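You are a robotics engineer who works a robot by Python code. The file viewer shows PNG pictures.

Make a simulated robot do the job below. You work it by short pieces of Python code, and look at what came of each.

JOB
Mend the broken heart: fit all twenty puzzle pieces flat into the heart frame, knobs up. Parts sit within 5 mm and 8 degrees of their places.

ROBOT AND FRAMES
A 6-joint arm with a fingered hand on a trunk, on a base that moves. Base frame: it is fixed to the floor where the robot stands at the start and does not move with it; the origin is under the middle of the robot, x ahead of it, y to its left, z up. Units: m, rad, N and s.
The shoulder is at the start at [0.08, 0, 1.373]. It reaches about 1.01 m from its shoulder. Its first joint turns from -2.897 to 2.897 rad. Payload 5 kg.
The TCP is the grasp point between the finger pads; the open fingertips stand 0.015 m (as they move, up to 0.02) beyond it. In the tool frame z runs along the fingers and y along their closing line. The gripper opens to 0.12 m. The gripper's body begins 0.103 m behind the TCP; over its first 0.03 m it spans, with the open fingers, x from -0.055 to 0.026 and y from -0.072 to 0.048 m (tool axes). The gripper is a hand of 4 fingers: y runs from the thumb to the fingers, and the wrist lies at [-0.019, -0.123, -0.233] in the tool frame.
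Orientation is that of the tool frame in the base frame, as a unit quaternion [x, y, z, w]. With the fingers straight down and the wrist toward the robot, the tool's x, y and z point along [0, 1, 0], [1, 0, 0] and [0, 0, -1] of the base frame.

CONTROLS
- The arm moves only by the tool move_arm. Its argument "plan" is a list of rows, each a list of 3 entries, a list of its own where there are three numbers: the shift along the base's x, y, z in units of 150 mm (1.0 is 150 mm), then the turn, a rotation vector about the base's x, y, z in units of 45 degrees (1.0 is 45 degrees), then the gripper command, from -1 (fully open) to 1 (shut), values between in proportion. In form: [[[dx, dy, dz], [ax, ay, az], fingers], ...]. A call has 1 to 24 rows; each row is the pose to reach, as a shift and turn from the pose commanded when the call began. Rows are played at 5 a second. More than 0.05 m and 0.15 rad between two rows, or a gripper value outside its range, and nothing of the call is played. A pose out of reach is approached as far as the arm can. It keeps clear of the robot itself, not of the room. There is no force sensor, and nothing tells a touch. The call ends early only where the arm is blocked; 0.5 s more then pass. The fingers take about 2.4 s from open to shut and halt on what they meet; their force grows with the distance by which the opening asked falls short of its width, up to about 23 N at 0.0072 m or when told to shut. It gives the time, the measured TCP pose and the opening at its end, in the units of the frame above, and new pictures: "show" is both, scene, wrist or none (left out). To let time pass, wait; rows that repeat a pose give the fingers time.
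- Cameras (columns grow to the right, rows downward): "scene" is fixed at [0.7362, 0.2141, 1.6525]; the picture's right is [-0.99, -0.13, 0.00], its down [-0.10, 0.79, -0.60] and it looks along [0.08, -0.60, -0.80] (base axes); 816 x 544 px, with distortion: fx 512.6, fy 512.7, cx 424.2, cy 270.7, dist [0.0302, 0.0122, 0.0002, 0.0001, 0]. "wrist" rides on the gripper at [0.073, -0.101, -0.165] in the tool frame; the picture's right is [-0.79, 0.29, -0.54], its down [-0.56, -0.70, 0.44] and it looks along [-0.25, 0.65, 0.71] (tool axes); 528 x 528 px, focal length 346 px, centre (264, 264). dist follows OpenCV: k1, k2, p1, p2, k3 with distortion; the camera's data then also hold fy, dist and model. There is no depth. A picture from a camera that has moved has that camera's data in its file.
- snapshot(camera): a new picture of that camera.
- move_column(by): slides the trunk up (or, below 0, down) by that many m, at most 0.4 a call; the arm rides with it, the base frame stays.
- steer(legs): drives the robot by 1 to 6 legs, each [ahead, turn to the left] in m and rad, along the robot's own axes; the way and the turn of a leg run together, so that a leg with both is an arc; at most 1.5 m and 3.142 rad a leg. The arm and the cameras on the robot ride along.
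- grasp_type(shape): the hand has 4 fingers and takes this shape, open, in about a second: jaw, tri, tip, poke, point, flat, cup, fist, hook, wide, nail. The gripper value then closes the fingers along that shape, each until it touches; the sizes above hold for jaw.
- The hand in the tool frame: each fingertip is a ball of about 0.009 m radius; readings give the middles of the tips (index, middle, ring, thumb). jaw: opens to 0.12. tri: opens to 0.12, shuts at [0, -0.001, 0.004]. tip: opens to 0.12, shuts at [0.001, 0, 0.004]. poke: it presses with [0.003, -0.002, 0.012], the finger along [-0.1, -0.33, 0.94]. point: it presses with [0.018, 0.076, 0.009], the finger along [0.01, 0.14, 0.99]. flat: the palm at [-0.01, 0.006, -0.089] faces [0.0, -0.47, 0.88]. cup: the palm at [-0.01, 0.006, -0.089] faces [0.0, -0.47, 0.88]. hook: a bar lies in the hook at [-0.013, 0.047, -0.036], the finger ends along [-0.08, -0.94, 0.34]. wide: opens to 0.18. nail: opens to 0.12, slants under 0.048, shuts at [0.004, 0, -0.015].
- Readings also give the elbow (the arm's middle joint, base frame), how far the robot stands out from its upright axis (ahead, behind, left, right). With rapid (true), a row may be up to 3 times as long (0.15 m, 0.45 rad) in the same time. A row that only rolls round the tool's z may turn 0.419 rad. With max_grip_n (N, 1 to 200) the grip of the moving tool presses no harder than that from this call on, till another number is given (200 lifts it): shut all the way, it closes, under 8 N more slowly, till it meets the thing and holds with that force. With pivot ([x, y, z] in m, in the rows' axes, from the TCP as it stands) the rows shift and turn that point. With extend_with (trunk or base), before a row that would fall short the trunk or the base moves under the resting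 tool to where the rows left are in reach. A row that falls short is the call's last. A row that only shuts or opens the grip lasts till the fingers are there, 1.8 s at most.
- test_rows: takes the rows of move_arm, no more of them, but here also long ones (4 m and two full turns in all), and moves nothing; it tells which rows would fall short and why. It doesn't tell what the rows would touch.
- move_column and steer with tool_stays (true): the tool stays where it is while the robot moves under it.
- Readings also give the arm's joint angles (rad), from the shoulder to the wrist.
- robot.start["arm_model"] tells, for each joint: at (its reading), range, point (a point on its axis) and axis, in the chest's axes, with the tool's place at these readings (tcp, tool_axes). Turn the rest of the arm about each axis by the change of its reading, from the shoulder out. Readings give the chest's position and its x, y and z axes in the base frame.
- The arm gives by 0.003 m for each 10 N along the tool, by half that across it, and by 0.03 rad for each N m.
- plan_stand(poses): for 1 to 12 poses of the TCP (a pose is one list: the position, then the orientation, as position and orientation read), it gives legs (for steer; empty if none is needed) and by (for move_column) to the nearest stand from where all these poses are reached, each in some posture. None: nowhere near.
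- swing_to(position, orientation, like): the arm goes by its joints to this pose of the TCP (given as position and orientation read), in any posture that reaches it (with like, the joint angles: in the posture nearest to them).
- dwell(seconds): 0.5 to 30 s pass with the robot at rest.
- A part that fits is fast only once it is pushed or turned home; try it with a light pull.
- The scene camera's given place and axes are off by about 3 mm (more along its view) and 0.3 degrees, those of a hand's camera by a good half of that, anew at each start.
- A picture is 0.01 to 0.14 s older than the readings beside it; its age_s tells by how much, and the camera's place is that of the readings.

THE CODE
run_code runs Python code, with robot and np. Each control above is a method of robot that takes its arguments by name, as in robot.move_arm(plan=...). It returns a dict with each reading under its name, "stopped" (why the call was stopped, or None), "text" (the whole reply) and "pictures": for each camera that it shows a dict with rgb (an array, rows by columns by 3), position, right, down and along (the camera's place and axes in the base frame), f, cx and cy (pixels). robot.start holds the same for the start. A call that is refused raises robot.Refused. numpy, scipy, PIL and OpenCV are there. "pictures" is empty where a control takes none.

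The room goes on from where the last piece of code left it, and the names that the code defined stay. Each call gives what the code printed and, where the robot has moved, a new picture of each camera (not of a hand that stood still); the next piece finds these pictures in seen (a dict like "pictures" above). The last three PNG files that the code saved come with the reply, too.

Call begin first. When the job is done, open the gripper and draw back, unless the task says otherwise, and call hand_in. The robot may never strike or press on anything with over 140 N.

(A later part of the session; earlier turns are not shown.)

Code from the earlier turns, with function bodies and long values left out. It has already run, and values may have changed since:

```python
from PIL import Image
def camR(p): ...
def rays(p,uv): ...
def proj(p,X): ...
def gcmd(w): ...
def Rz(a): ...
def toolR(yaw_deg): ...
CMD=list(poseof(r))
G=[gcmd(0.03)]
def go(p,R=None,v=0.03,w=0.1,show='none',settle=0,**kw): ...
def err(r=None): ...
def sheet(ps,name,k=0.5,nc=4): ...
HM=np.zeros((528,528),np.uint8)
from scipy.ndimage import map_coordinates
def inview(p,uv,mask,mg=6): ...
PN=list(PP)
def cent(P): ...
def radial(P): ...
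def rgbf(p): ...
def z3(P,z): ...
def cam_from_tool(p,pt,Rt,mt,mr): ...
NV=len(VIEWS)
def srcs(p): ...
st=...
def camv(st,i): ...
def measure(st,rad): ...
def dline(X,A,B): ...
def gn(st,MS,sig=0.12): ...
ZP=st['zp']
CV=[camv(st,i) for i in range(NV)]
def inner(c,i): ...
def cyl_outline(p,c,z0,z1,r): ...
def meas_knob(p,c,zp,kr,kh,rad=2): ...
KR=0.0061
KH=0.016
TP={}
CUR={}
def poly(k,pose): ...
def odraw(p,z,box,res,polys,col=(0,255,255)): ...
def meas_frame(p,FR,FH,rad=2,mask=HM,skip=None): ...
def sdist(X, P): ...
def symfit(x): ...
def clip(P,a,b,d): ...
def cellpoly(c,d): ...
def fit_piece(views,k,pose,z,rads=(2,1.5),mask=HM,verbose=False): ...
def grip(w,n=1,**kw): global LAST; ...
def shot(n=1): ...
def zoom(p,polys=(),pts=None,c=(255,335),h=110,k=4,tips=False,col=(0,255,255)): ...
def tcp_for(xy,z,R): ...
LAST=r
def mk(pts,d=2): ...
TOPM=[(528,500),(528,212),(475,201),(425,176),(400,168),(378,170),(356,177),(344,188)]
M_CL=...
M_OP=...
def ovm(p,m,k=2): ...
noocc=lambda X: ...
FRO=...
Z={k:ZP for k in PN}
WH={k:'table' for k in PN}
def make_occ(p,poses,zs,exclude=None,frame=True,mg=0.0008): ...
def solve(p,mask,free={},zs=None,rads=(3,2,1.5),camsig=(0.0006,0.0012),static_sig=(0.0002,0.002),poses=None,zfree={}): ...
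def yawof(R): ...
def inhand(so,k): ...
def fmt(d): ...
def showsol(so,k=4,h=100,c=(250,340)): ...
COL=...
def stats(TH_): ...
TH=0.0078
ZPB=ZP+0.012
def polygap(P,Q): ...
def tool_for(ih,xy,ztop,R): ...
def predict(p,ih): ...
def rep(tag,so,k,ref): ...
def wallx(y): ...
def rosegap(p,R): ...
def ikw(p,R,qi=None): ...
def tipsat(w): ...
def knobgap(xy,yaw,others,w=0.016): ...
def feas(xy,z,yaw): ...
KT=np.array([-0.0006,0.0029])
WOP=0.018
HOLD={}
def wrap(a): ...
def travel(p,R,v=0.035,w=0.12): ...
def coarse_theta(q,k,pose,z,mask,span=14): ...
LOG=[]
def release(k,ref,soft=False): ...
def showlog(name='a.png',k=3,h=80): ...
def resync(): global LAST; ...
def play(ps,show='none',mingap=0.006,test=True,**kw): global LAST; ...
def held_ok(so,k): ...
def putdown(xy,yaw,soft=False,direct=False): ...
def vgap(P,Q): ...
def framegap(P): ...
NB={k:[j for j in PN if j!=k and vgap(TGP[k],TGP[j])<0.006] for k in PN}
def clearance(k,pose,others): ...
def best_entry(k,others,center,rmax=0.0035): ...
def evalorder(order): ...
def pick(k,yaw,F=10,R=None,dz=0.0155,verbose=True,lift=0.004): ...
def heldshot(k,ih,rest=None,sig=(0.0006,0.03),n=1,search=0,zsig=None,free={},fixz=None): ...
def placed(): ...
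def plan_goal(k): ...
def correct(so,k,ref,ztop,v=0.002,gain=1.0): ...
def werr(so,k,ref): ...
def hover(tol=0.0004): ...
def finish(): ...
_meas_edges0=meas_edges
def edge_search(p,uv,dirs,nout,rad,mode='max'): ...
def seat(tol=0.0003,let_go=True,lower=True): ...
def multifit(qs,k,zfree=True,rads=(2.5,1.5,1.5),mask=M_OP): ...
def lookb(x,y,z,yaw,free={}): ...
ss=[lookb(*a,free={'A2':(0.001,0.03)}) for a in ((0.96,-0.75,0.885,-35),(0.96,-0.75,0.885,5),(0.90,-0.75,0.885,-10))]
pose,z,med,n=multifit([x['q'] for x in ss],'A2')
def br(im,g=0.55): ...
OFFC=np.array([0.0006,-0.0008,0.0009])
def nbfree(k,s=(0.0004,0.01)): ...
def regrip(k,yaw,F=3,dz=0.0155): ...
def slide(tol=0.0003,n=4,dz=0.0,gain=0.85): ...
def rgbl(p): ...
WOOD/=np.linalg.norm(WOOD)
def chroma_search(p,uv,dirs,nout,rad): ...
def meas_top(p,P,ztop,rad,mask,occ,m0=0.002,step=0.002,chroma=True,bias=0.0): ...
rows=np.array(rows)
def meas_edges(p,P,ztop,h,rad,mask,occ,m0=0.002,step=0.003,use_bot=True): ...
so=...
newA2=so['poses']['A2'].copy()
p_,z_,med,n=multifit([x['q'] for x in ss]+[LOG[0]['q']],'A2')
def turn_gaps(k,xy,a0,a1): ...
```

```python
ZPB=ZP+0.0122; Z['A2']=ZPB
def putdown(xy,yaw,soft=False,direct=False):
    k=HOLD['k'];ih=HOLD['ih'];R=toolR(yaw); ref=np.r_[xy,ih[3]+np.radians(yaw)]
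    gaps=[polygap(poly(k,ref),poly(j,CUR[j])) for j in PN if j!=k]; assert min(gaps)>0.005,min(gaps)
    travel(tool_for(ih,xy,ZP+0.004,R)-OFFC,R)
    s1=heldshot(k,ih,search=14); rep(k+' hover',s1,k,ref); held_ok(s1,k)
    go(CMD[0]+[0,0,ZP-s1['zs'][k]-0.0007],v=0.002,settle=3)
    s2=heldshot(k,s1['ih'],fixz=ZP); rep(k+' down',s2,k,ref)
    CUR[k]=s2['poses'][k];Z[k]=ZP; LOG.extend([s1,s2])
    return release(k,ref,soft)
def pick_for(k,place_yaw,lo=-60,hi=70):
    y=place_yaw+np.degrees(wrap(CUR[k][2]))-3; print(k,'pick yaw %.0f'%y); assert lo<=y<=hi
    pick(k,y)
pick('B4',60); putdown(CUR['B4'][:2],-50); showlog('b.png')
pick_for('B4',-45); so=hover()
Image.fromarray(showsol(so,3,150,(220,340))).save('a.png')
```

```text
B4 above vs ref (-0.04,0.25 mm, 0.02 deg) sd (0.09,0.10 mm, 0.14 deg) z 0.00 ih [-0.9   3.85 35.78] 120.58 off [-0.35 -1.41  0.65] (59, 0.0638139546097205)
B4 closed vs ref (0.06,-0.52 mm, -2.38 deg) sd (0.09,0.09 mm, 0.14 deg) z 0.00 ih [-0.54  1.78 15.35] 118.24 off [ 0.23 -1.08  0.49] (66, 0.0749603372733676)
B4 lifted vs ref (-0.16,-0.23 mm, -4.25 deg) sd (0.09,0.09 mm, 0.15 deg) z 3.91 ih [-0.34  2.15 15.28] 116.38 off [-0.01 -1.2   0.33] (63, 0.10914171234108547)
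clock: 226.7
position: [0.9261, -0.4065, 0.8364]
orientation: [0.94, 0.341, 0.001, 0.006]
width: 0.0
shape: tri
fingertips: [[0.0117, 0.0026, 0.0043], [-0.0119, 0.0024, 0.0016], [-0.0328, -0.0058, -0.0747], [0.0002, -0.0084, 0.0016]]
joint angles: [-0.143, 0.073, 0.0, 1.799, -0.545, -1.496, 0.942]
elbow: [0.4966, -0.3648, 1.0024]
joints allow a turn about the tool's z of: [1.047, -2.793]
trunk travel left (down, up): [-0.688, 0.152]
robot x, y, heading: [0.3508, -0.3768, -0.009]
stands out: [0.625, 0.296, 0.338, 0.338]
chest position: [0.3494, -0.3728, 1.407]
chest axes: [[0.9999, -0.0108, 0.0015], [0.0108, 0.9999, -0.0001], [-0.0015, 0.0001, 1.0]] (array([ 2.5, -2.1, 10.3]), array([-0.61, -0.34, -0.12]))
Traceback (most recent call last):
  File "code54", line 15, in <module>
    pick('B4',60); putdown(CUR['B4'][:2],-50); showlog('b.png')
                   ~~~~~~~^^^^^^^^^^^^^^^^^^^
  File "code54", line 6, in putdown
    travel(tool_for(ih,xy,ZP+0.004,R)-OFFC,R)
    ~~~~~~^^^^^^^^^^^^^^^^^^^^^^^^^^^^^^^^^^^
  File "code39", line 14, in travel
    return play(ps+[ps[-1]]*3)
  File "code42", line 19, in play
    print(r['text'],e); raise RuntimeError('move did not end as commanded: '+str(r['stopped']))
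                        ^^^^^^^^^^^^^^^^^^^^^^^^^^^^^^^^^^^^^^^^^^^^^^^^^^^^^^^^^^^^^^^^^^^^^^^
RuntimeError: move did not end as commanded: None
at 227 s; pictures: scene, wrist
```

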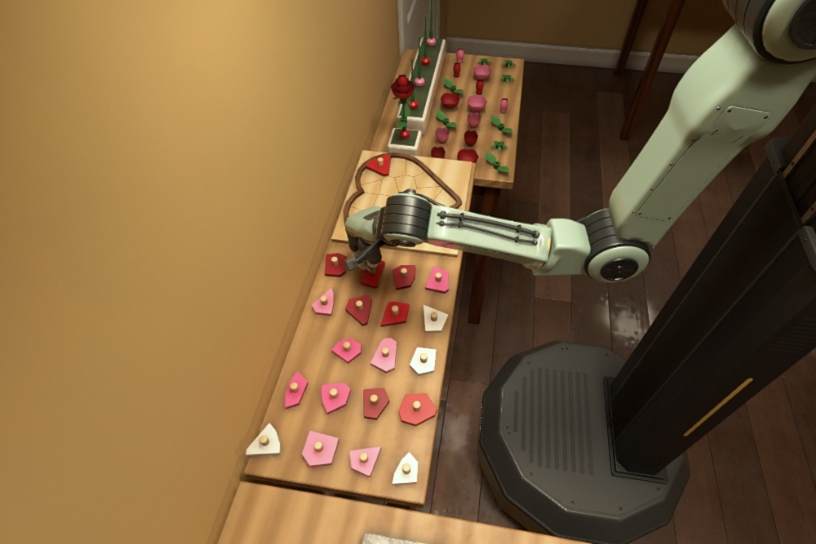

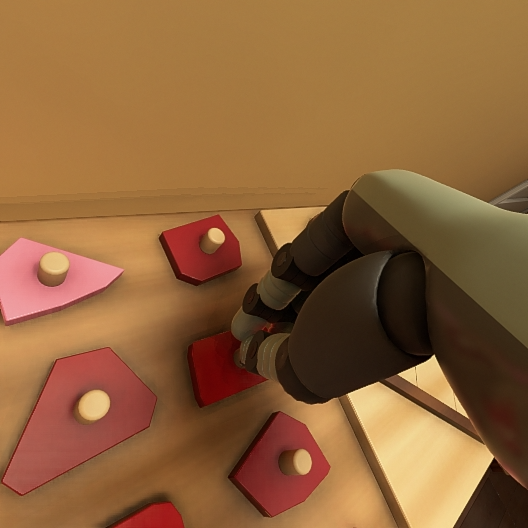

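```python
go(CMD[0]+[0,0,0.05],v=0.012,settle=3,test=False); print(err())
grip(WOP,3); HOLD.clear()
p=shot(); ps=dict(CUR); ps['B4']=CUR['B4']+[0,0,np.radians(-4)]
so=solve(p,M_OP,{'B4':(0.002,0.05)},poses=ps,rads=(4,3,2,1.5)); rep('B4',so,'B4',CUR['B4'])
LOG.append(so); showlog()
```

```text
(array([0.3, 0.1, 0.7]), array([-0.58, -0.09, -0.12]))
B4 vs ref (-1.65,2.04 mm, -6.08 deg) sd (0.15,0.15 mm, 0.34 deg) z -0.00 ih [ 0.26 -0.28 68.78] 224.26 off [-0.09 -0.37  0.4 ] (37, 0.37460497424183503)
at 230 s; pictures: scene, wrist, a.png
```

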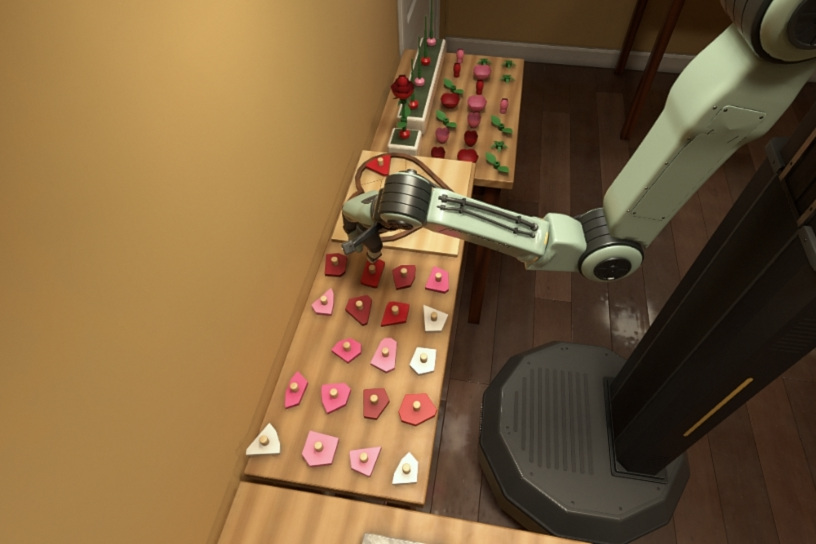

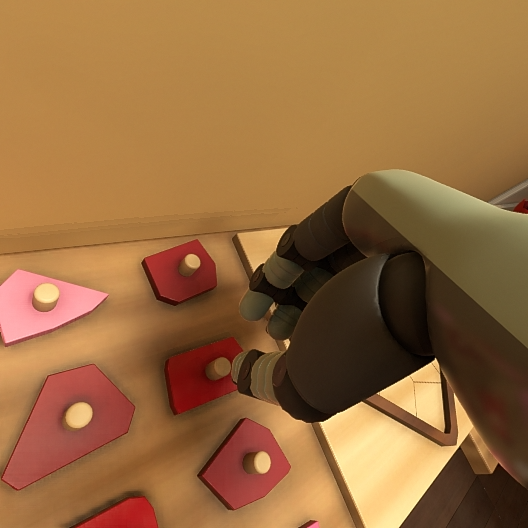

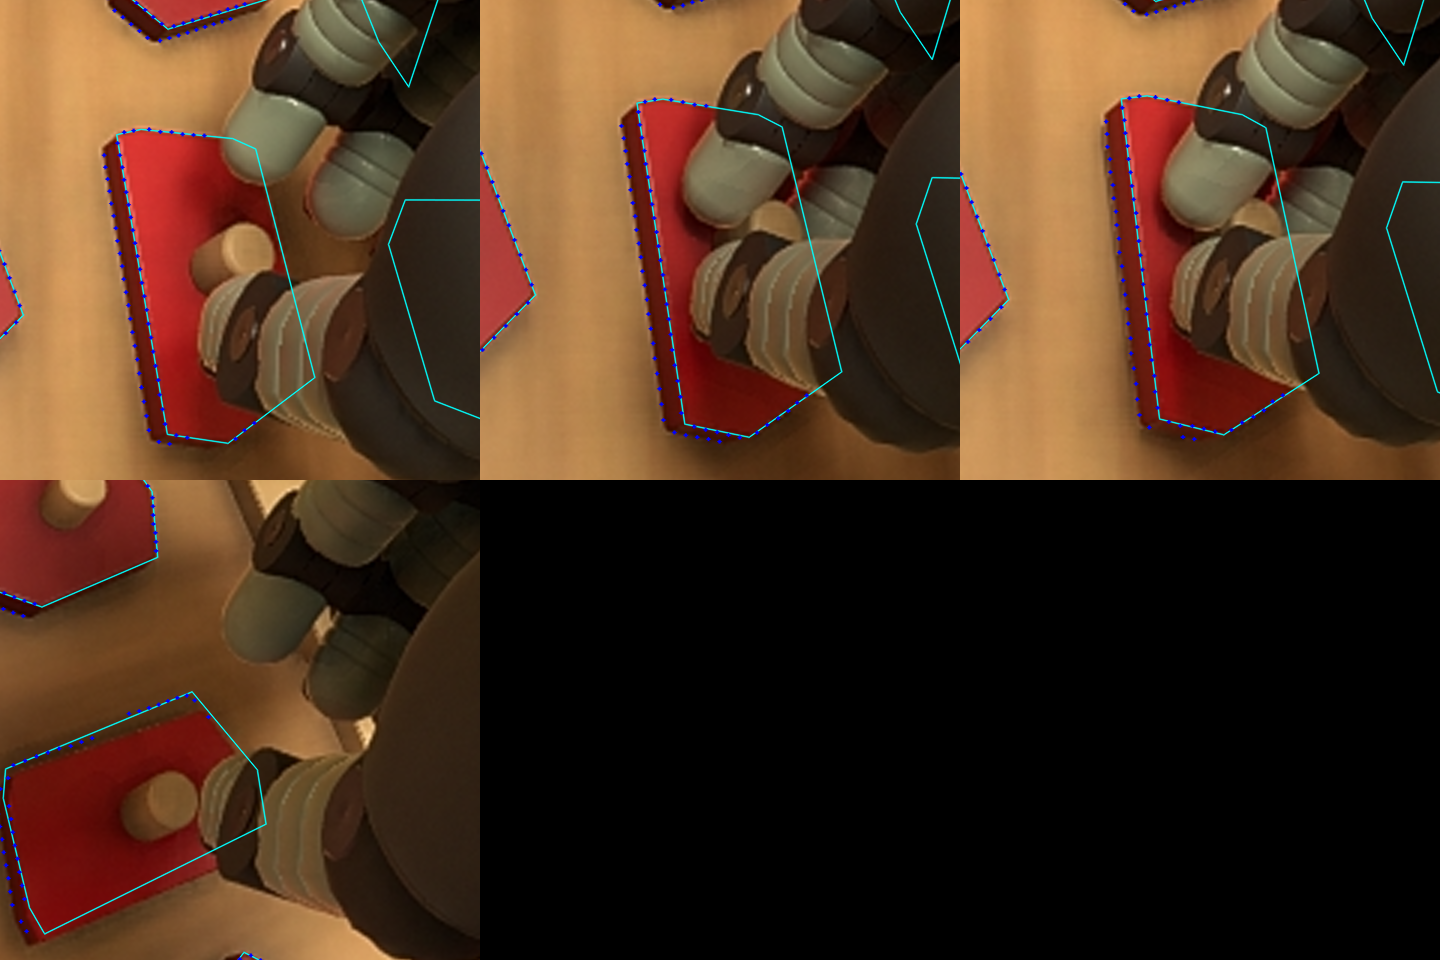

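```python
def refind(k,so,mask=M_OP,span=(0.005,16)):
    q=so['q']; best=[]
    for dx in np.arange(-span[0],span[0]+1e-6,0.0025):
        for dy in np.arange(-span[0],span[0]+1e-6,0.0025):
            for da in np.radians(np.arange(-span[1],span[1]+1,4)):
                ps=CUR[k]+[dx,dy,da]; P=poly(k,ps); Q=np.roll(P,-1,0); t=np.linspace(0.1,0.9,6)[:,None,None]
                X=(P+(Q-P)*t).reshape(-1,2); e=(Q-P)/np.linalg.norm(Q-P,axis=1,keepdims=True); N=np.tile(np.c_[e[:,1],-e[:,0]],(6,1)); W=np.tile(np.linalg.norm(Q-P,axis=1),6)
                u0=proj(q,z3(X-N*0.0015,Z[k]));u1=proj(q,z3(X+N*0.0015,Z[k])); ok=inview(q,u0,mask)&inview(q,u1,mask)
                g=np.sqrt(sum((map_coordinates(c,u0[ok].T[::-1],order=1)-map_coordinates(c,u1[ok].T[::-1],order=1))**2 for c in rgbf(q)))
                best.append(((np.sqrt(g)*W[ok]).sum()/(W[ok].sum()+1e-9),tuple(ps)))
    best.sort(reverse=True); c=[]
    for _,ps in best[:3]:
        s_=solve(q,mask,{k:(0.002,0.05)},poses={**CUR,k:np.array(ps)}); n_,m=s_['info'][k]; c.append((n_/(0.1+m),s_))
    return max(c,key=lambda x:x[0])[1]
so=refind('B4',so); rep('B4',so,'B4',CUR['B4']); CUR['B4']=so['poses']['B4']
k='B4'
pick(k,55,F=10)
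def probe(tag):
    s_=heldshot(k,HOLD['ih'],search=8,sig=(0.002,0.05)); ih=s_['ih']
    print(tag,'t %.1f'%LAST['clock'],'ih',np.round(ih[:2]*1e3,2),round(np.degrees(ih[3]),2),s_['info'][k][0],round(s_['info'][k][1],2),'w',LAST['width'],np.round(np.array(LAST['fingertips'])[[0,1,3]].ravel()*1e3,1)); LOG.append(s_); return s_
LOG[:]=[]
for i in range(3):
    LAST=robot.dwell(seconds=1.5); probe('wait')
base=CMD[0].copy()
for amp in (0.005,0.012):
    play([(base+[0,0,amp],CMD[1]),(base+[0,0,amp],CMD[1]),(base,CMD[1]),(base,CMD[1]),(base,CMD[1])]); s_=probe('bounce %g'%amp)
    if LAST['width']<0.0004: break
showlog()
```

```text
B4 vs ref (-5.33,2.27 mm, -10.20 deg) sd (0.10,0.12 mm, 0.20 deg) z -0.00 ih [-2.43 -2.79 68.86] 220.14 off [-0.17 -0.33  0.49] (58, 0.07130405988028525)
B4 above vs ref (0.04,-0.14 mm, 0.06 deg) sd (0.08,0.09 mm, 0.14 deg) z 0.00 ih [-1.2   2.54 35.22] 115.42 off [ 0.12 -0.47  0.09] (65, 0.07104516844682901)
B4 closed vs ref (-1.14,0.42 mm, 1.84 deg) sd (0.10,0.09 mm, 0.23 deg) z -0.00 ih [ 0.74  2.61 16.52] 117.27 off [ 0.13 -0.67  1.1 ] (66, 0.14697812071284497)
B4 lifted vs ref (-1.28,0.43 mm, 2.99 deg) sd (0.08,0.09 mm, 0.15 deg) z 4.01 ih [ 0.87  2.58 16.54] 118.42 off [ 0.11 -0.7   1.12] (64, 0.08248353749987708)
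wait t 240.3 ih [1.1  2.77] 118.8 64 0.09 w 0.0009 [ 10.9  10.3   4.8 -11.8   7.9   5.   -0.6 -12.2   3.3]
wait t 241.8 ih [1.09 2.75] 118.79 64 0.1 w 0.0009 [ 10.9  10.3   4.8 -11.8   7.9   5.   -0.6 -12.2   3.3]
wait t 243.3 ih [1.1  2.76] 118.8 63 0.09 w 0.0009 [ 10.9  10.3   4.8 -11.8   7.9   5.   -0.6 -12.2   3.3]
bounce 0.005 t 244.4 ih [1.08 2.7 ] 118.79 64 0.07 w 0.0009 [ 10.9  10.3   4.8 -11.8   7.9   5.   -0.6 -12.2   3.3]
bounce 0.012 t 245.5 ih [1.08 2.72] 118.81 65 0.07 w 0.0009 [ 10.9  10.3   4.8 -11.8   7.9   5.   -0.6 -12.2   3.3]
at 246 s; pictures: scene, wrist, a.png
```

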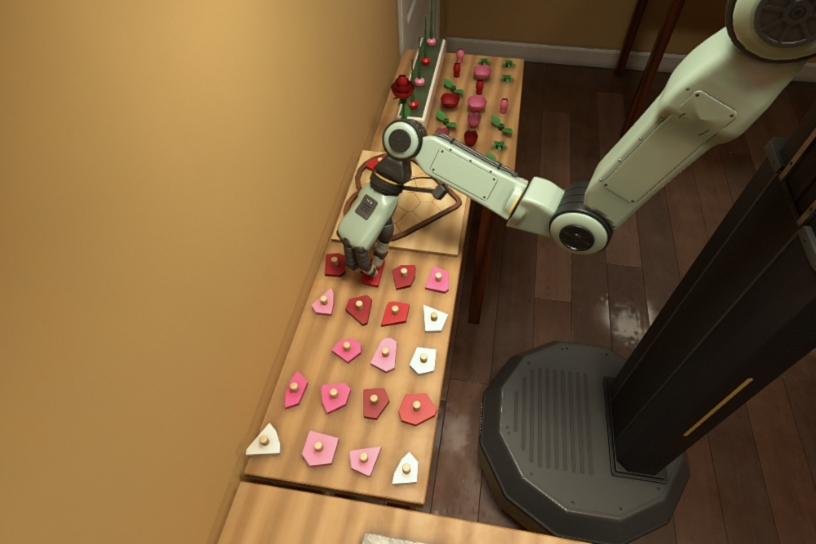

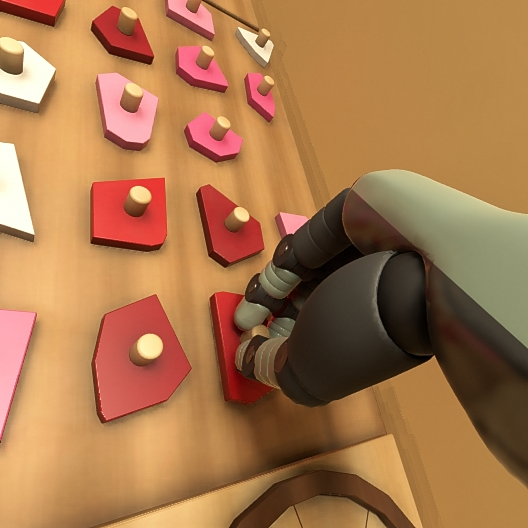

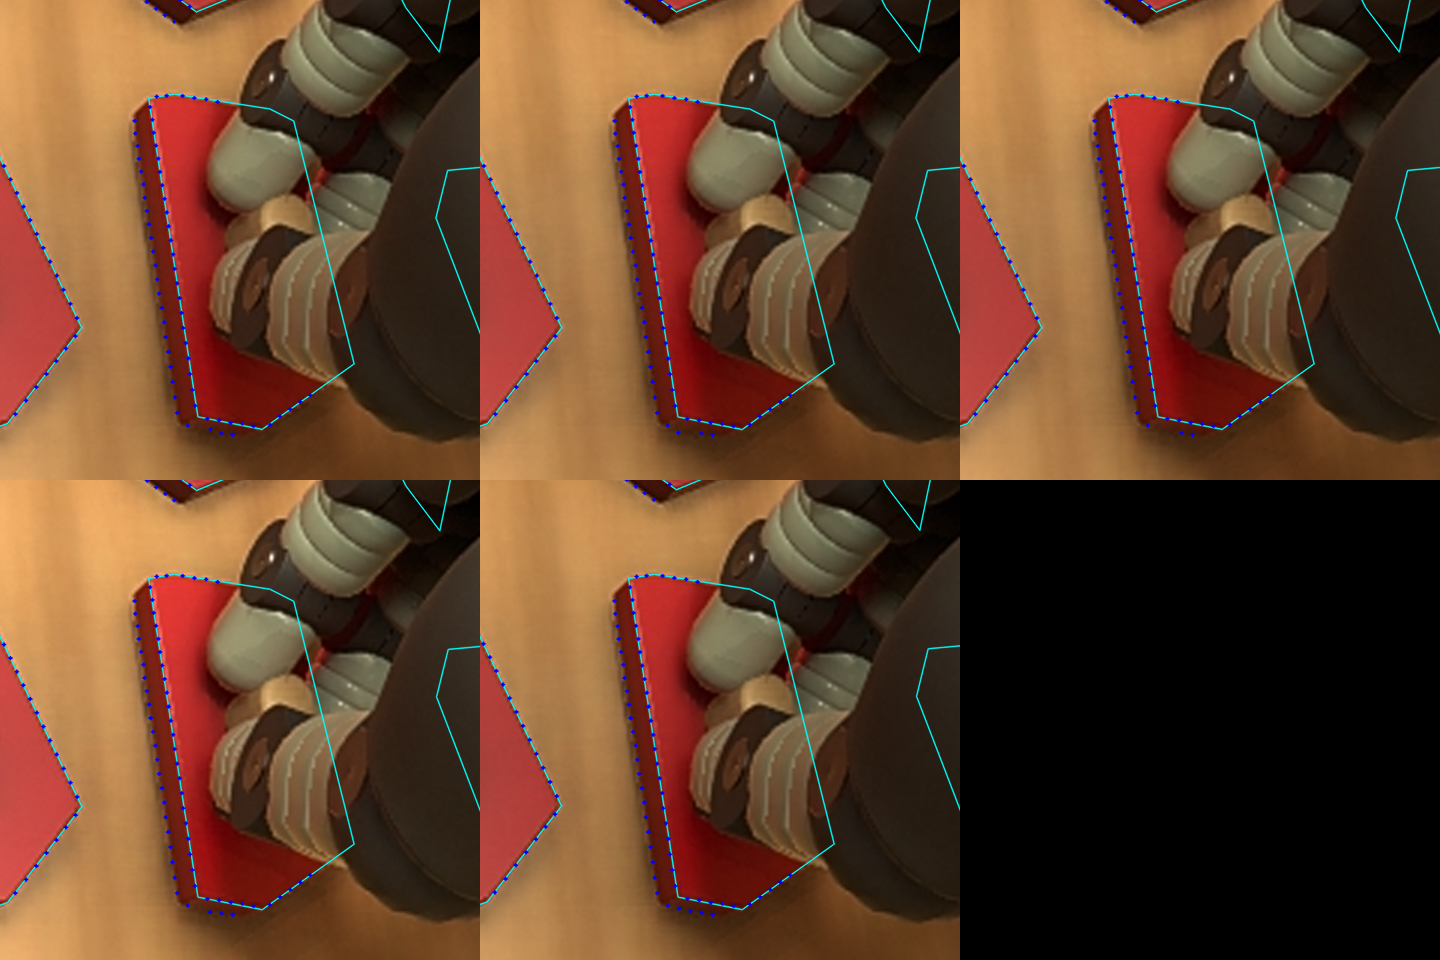

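```python
HOLD['ih']=s_['ih']
go(CMD[0]+[0,0,ZP-s_['zs'][k]-0.0006],v=0.002,settle=3)
s2=heldshot(k,HOLD['ih'],fixz=ZP); CUR[k]=s2['poses'][k]; release(k,CUR[k])
go(CMD[0]+[0,0,0.05]); go([0.90,-0.40,0.92],10)
LAST=robot.grasp_type(shape='tip')
tt=[]
for w in (0.03,0.02,0.024,0.02,0.012,0.02):
    grip(w,3); print(w,LAST['width'],LAST['fingertips'],round(LAST['stands out'][0]+0.351-LAST['position'][0],4))
KT=np.array([0.0008,-0.0005]); WOP=0.02; R=toolR(10)
travel(np.r_[CUR[k][:2],ZP+0.036]-R@np.r_[KT,0]-OFFC,R)
pa=shot(); s0=solve(pa,M_OP,{k:(0.0005,0.01)}); rep('above',s0,k,CUR[k]); off=s0['q']['tp']-CMD[0]
go(np.r_[CUR[k][:2],ZP+0.0155]-R@np.r_[KT,0]-off,R,v=0.007,settle=3)
pb=shot(); s1=solve(pb,M_OP,{k:(0.0005,0.01)}); rep('at knob',s1,k,CUR[k])
a,b=cyl_outline(s1['q'],CUR[k][:2],ZP,ZP+KH,KR)
Image.fromarray(zoom(s1['q'],[a,b],tips=True,h=80,k=6)).save('a.png')
```

```text
B4 let go vs ref (-0.95,-0.02 mm, 3.02 deg) sd (0.08,0.11 mm, 0.14 deg) z -0.00 ih [ 1.8   2.21 46.05] 121.43 off [ 0.06 -1.13  0.55] (62, 0.059150553873738555)
   shift in tool axes [ 0.77 -0.57] 3.02
0.03 0.0314 [[0.0011, 0.0233, 0.005], [-0.0109, -0.0041, -0.0561], [-0.0336, -0.009, -0.0655], [-0.0006, -0.0259, 0.0032]] 0.0543
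0.02 0.0194 [[0.0029, 0.0186, 0.0044], [-0.0109, -0.0041, -0.0561], [-0.0334, -0.008, -0.0652], [0.0001, -0.02, 0.0031]] 0.0543
0.024 0.0234 [[0.001, 0.0201, 0.0049], [-0.0113, -0.0037, -0.0555], [-0.0334, -0.008, -0.0652], [0.0007, -0.0223, 0.0033]] 0.0543
0.02 0.0191 [[0.0015, 0.019, 0.0055], [-0.0114, -0.0045, -0.0562], [-0.0334, -0.008, -0.0652], [0.0, -0.02, 0.0043]] 0.0543
0.012 0.0112 [[0.002, 0.0142, 0.005], [-0.0114, -0.0045, -0.0562], [-0.0334, -0.008, -0.0652], [-0.0004, -0.0166, 0.0035]] 0.0543
0.02 0.0173 [[0.0021, 0.0183, 0.0049], [-0.0114, -0.0045, -0.0562], [-0.0334, -0.008, -0.0652], [0.001, -0.02, 0.0042]] 0.0543
above vs ref (0.10,-0.14 mm, -0.02 deg) sd (0.07,0.18 mm, 0.14 deg) z -0.00 ih [ 0.91 -0.1  36.15] 166.07 off [ 0.17 -1.22  1.05] (53, 0.05060371415116087)
at knob vs ref (0.09,-0.19 mm, -0.05 deg) sd (0.11,0.15 mm, 0.28 deg) z -0.00 ih [-0.21 -0.91 15.23] 166.05 off [ 0.41 -0.39  0.78] (28, 0.022578932754699448)
at 265 s; pictures: scene, wrist, a.png
```

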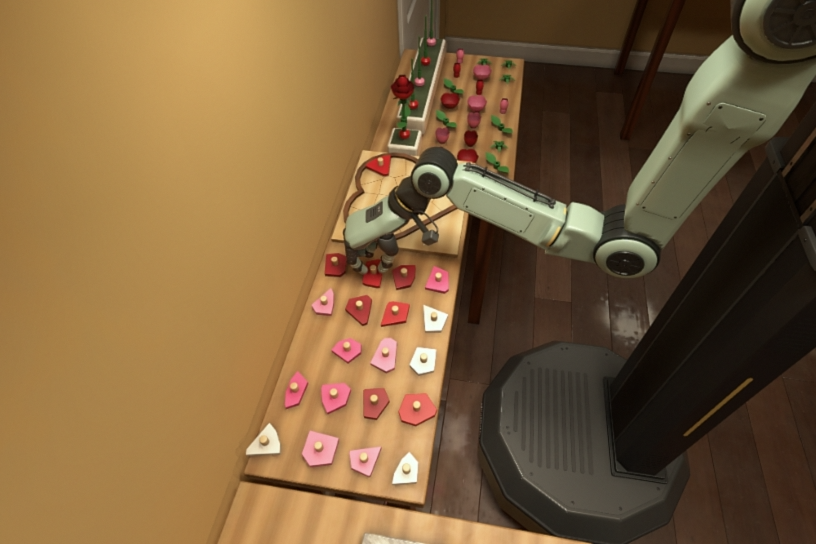

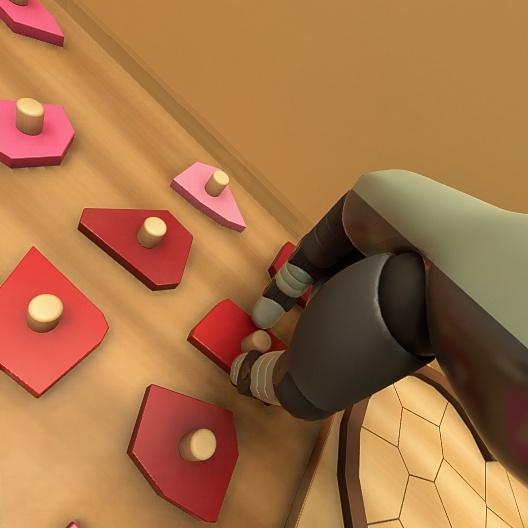

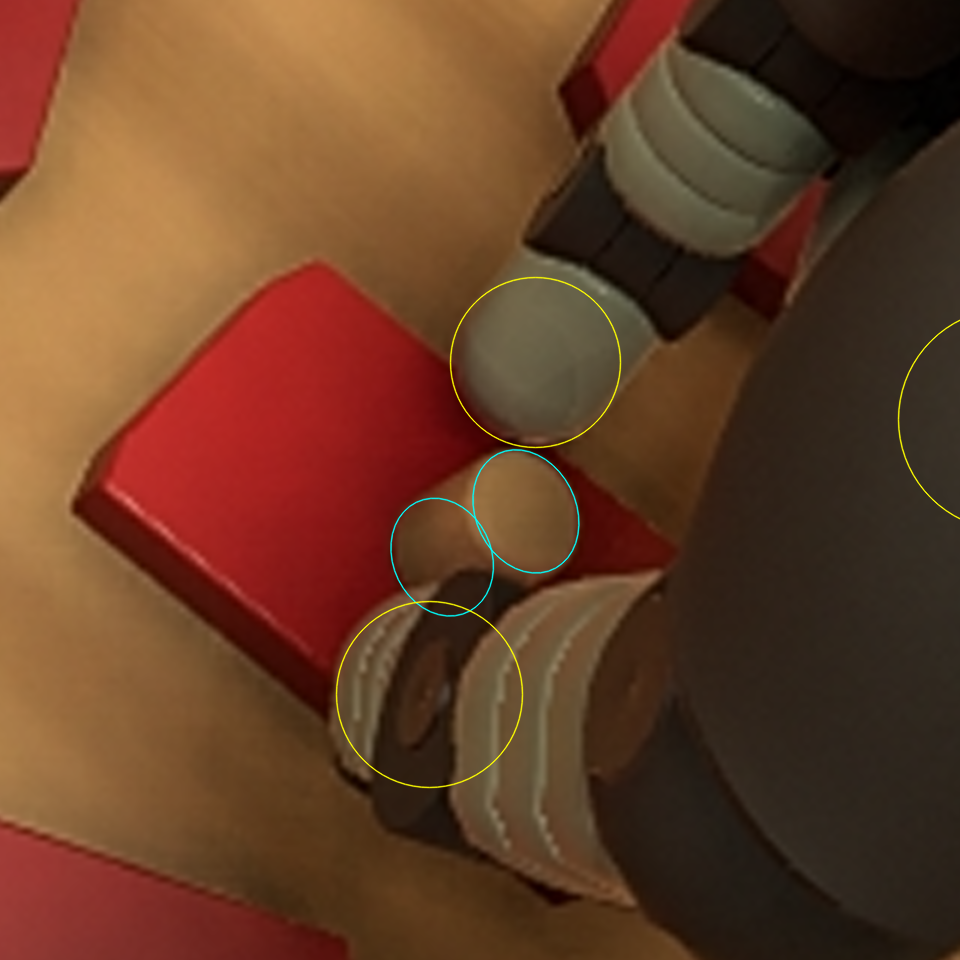

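```python
CUR[k]=s1['poses'][k]; HOLD.clear(); HOLD.update(k=k,ih=inhand(s1,k)); LOG[:]=[]
grip(0.0,5,max_grip_n=10)
def probe(tag,**kw):
    s_=heldshot(k,HOLD['ih'],search=8,sig=(0.002,0.05),**kw); ih=s_['ih']
    print(tag,'t %.1f'%LAST['clock'],'ih',np.round(ih[:3]*1e3,2),round(np.degrees(ih[3]),2),s_['info'][k][0],round(s_['info'][k][1],2),'w',LAST['width'],np.round(np.array(LAST['fingertips'])[[0,3]].ravel()*1e3,1),np.round(s_['off']*1e3,2)); LOG.append(s_); return s_
print(HOLD['ih'][:3]*1e3,np.degrees(HOLD['ih'][3]))
s_=probe('closed',fixz=ZP)
LAST=robot.dwell(seconds=2); s_=probe('wait',fixz=ZP); HOLD['ih']=s_['ih']
go(CMD[0]+[0,0,0.004],settle=3); probe('lifted')
LAST=robot.dwell(seconds=3); probe('wait')
base=CMD[0].copy()
play([(base+[0,0,0.012],CMD[1]),(base+[0,0,0.012],CMD[1]),(base,CMD[1]),(base,CMD[1]),(base,CMD[1])]); s_=probe('bounce')
Rb=CMD[1].copy()
play([(base,Rz(0.12)@Rb),(base,Rb),(base,Rz(-0.12)@Rb),(base,Rb),(base,Rb),(base,Rb)]); s_=probe('twist')
showlog(); Image.fromarray(ovm(s_['q'],M_CL,3)[600:1350,550:1300]).save('b.png')
```

```text
[-0.2087 -0.9138 15.2315] 166.0475061135102
closed t 266.8 ih [-0.59 -0.2  16.13] 167.34 50 0.04 w 0.0068 [  1.   16.3   5.5  -0.3 -13.4   4.1] [ 0.36 -0.41  1.68]
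wait t 268.8 ih [-0.8   0.09 16.12] 167.43 49 0.07 w 0.0069 [  1.   16.3   5.5  -0.3 -13.4   4.1] [ 0.35 -0.45  1.67]
lifted t 269.7 ih [-0.98  0.13 16.11] 168.2 47 0.09 w 0.0068 [  1.   16.3   5.5  -0.9 -14.2   4.5] [ 0.39 -1.43  0.42]
wait t 272.7 ih [-0.97  0.13 16.1 ] 168.22 46 0.09 w 0.0068 [  1.   16.3   5.5  -0.9 -14.2   4.5] [ 0.47 -1.41  0.52]
bounce t 273.8 ih [-1.17  0.17 16.12] 168.92 46 0.08 w 0.0069 [  1.   16.3   5.5  -0.4 -14.3   2.2] [ 0.38 -1.42  0.39]
twist t 275.1 ih [-1.3  0.2 16.1] 169.63 45 0.07 w 0.0069 [  1.   16.3   5.5  -0.4 -14.3   2.2] [ 0.28 -0.89  1.14]
at 275 s; pictures: scene, wrist, a.png, b.png
```

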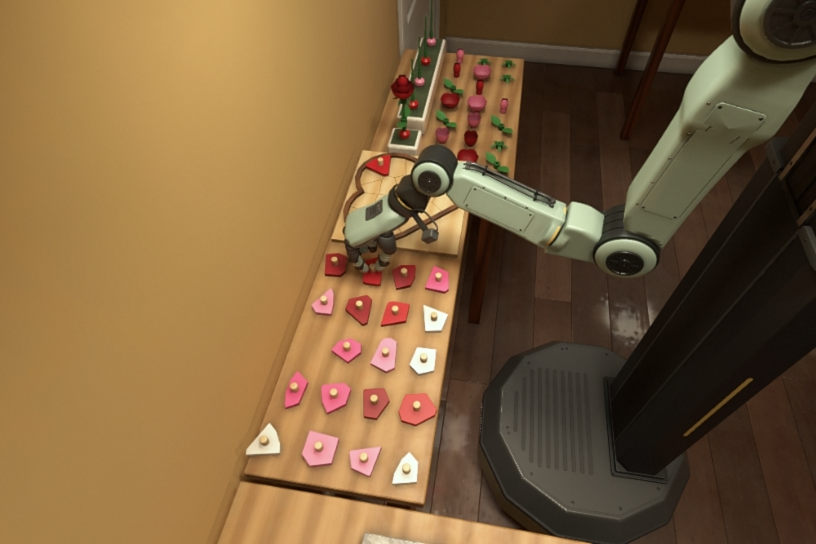

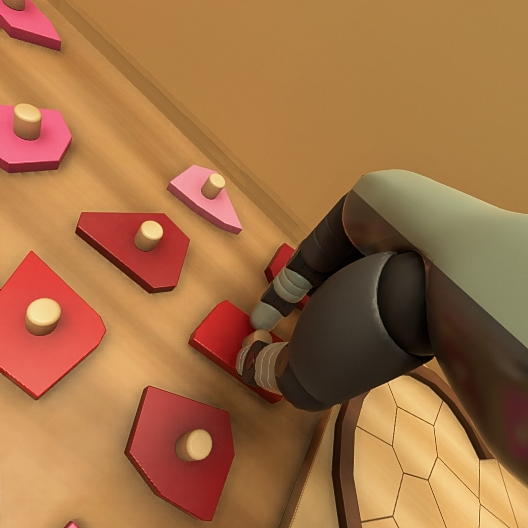

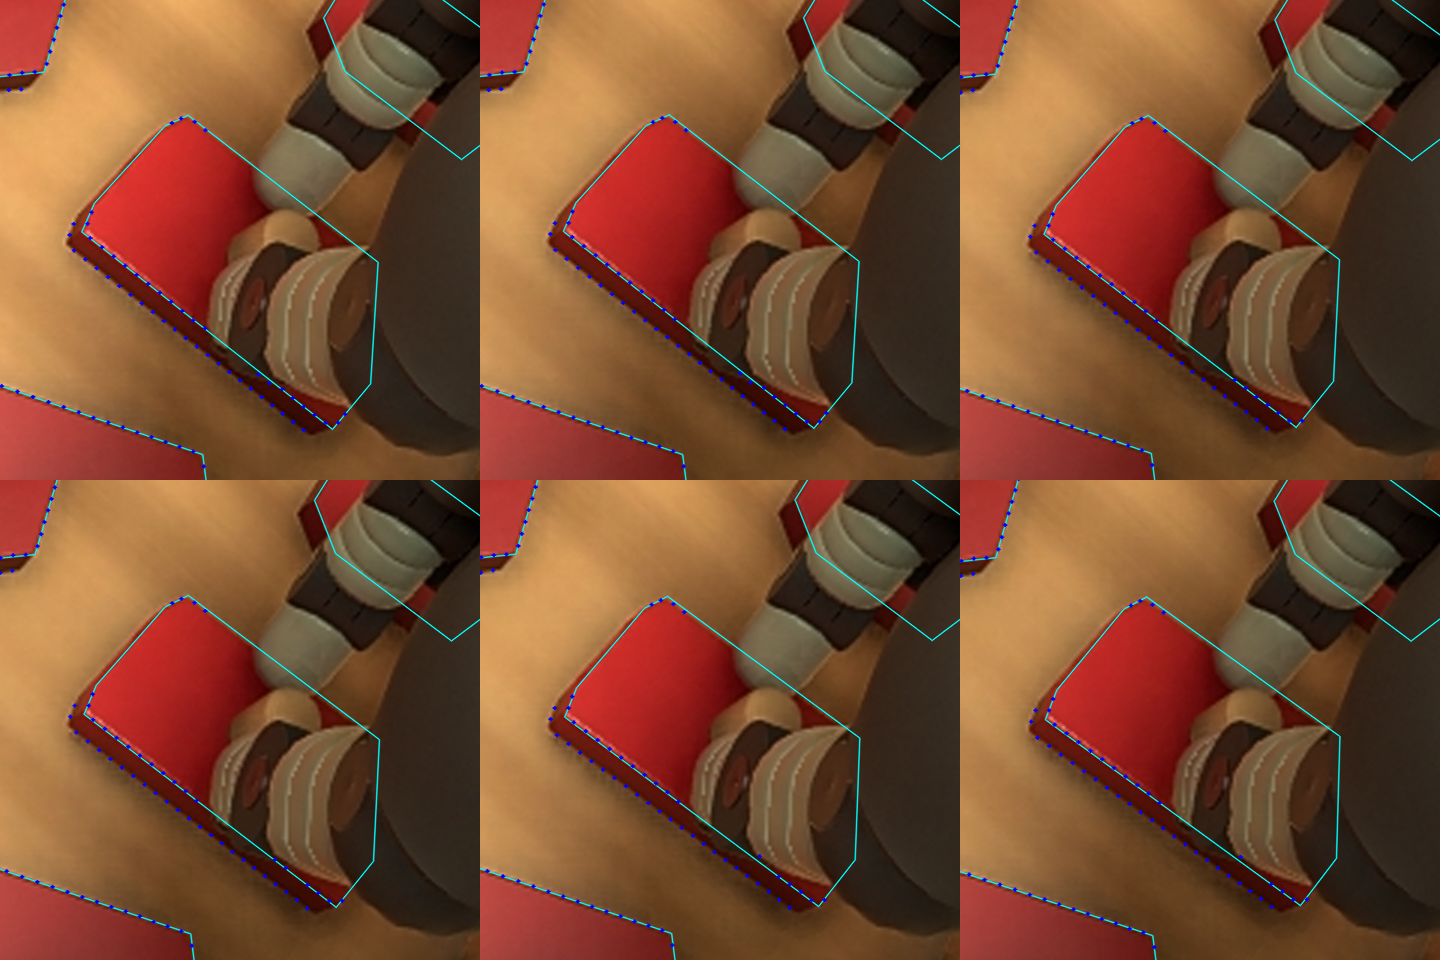

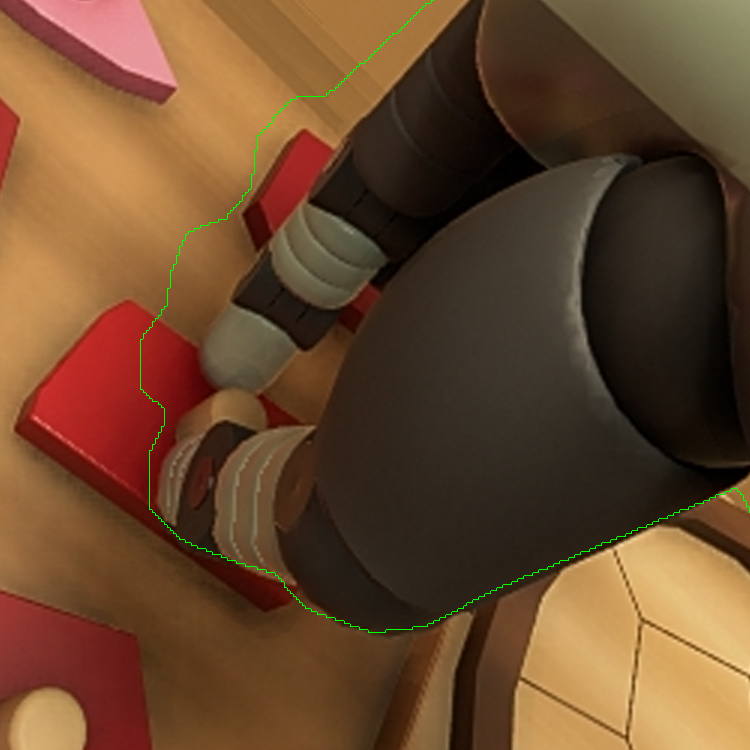

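```python
IDX_CL=[(312,226),(297,246),(285,266),(275,276),(271,287),(261,300),(251,314),(250,324),(254,331),(244,337),(241,344),(236,353),(236,369)]
M_CL=mk(TOPM+IDX_CL+[(245,380),(260,386),(278,392),(289,404),(307,412),(325,409),(345,397),(431,360),(440,375),(452,398),(480,442)],3)
M_OP=mk(TOPM+[(312,222),(296,243),(286,262),(276,272),(271,283),(261,296),(251,310),(250,321),(254,330),(243,336),(240,348),(232,360),(230,378),(238,392),(255,400),(278,406),(292,417),(315,421),(335,412),(431,361),(440,375),(452,398),(480,442)],3)
sheet([ovm(s1['q'],M_OP,3)[700:1300,600:1200],ovm(s_['q'],M_CL,3)[700:1300,600:1200]],'b.png',1,2)
HOLD['ih']=s_['ih']
go(CMD[0]+[0,0,ZP-s_['zs'][k]-0.0006],v=0.002,settle=3)
s2=heldshot(k,HOLD['ih'],fixz=ZP); rep('down',s2,k,CUR[k]); CUR[k]=s2['poses'][k]; release(k,CUR[k])
def approach(k,R,dz=0.0155,tol=0.0003,verbose=True):
    if abs(G[0]-gcmd(WOP))>1e-6: grip(WOP,2)
    kt=R@np.r_[KT,0]
    travel(np.r_[CUR[k][:2],Z[k]+0.036]-kt-OFFC,R)
    s0=solve(shot(),M_OP,{k:(0.0005,0.01)}); off=s0['q']['tp']-CMD[0]
    if verbose: rep(k+' above',s0,k,CUR[k])
    assert np.linalg.norm(off-OFFC)<0.003 and s0['info'][k][1]<0.25
    CUR[k]=s0['poses'][k]
    go(np.r_[CUR[k][:2],Z[k]+dz+0.0015]-kt-off,R,v=0.007,settle=3)
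    for it in range(4):
        s1=solve(shot(),M_OP,{k:(0.0002,0.004)}); e=np.r_[s1['poses'][k][:2],Z[k]+dz]-kt-s1['q']['tp']; et=R.T@e
        if verbose: print('   at knob, error in tool axes',np.round(et*1e3,2))
        if abs(et[0])<tol and abs(et[1])<0.001 and abs(et[2])<0.0007: break
        go(CMD[0]+e*(0.8 if it else 0.9),settle=3)
    LOG[:]=[s1]; return s1
KT=np.array([0.0008,0.0002])
s1=approach(k,toolR(10)); HOLD.clear(); HOLD.update(k=k,ih=inhand(s1,k)); LOG[:]=[]
print(HOLD['ih'][:3]*1e3,np.degrees(HOLD['ih'][3]))
grip(0.0,8,max_grip_n=6)
s_=probe('closed',fixz=ZP); HOLD['ih']=s_['ih']
go(CMD[0]+[0,0,0.004],settle=3); probe('lifted')
base=CMD[0].copy();Rb=CMD[1].copy()
for i in range(3):
    play([(base+[0,0,0.008],Rb),(base+[0,0,0.008],Rz(0.1)@Rb),(base+[0,0,0.008],Rb),(base,Rb)]*4+[(base,Rb)]*2); s_=probe('shake')
showlog()
```

```text
down vs ref (0.99,-1.51 mm, 2.62 deg) sd (0.07,0.14 mm, 0.15 deg) z 0.00 ih [-1.37  0.31 16.36] 169.05 off [ 0.01 -0.98  2.01] (49, 0.07346532260724885)
B4 let go vs ref (0.48,0.51 mm, 0.73 deg) sd (0.07,0.20 mm, 0.13 deg) z -0.00 ih [-1.03  0.69 44.99] 169.78 off [ 0.13 -0.94  0.64] (57, 0.03649097553831606)
   shift in tool axes [0.42 0.56] 0.73
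B4 above vs ref (0.00,-0.00 mm, 0.00 deg) sd (0.07,0.14 mm, 0.15 deg) z -0.00 ih [ 1.12  0.24 35.94] 169.76 off [ 0.51 -1.23  0.84] (52, 0.04034450567092364)
   at knob, error in tool axes [-0.5  0.3  1.8]
   at knob, error in tool axes [-0.41  0.32  0.7 ]
   at knob, error in tool axes [ 0.65 -0.66 -0.32]
   at knob, error in tool axes [-0.37  0.24 -0.46]
[ 0.4028  0.3796 15.0428] 169.78003400107474
closed t 289.3 ih [ 2.07 -1.53 16.01] 170.94 53 0.1 w 0.0096 [  1.9  10.9   5.    0.3 -15.5   2.7] [ 0.04 -1.34  1.39]
lifted t 290.2 ih [ 2.11 -1.53 16.01] 171.38 53 0.11 w 0.0096 [  1.9  10.9   5.    0.3 -15.5   2.7] [-0.12 -1.36  1.27]
shake t 294.0 ih [ 2.08 -1.56 15.99] 171.53 53 0.06 w 0.0096 [  1.9  10.9   5.    0.3 -15.5   2.7] [-0.08 -1.81  0.6 ]
shake t 297.7 ih [ 3.07 -2.17 15.98] 172.23 51 0.08 w 0.0095 [  1.9  10.9   5.    0.3 -15.5   2.7] [ 0.53 -1.15  1.28]
shake t 301.4 ih [ 3.02 -2.   15.98] 172.46 51 0.11 w 0.009 [  1.9  10.9   5.    0.3 -14.7   3.3] [ 0.61 -1.45  0.24]
at 301 s; pictures: scene, wrist, b.png, a.png
```

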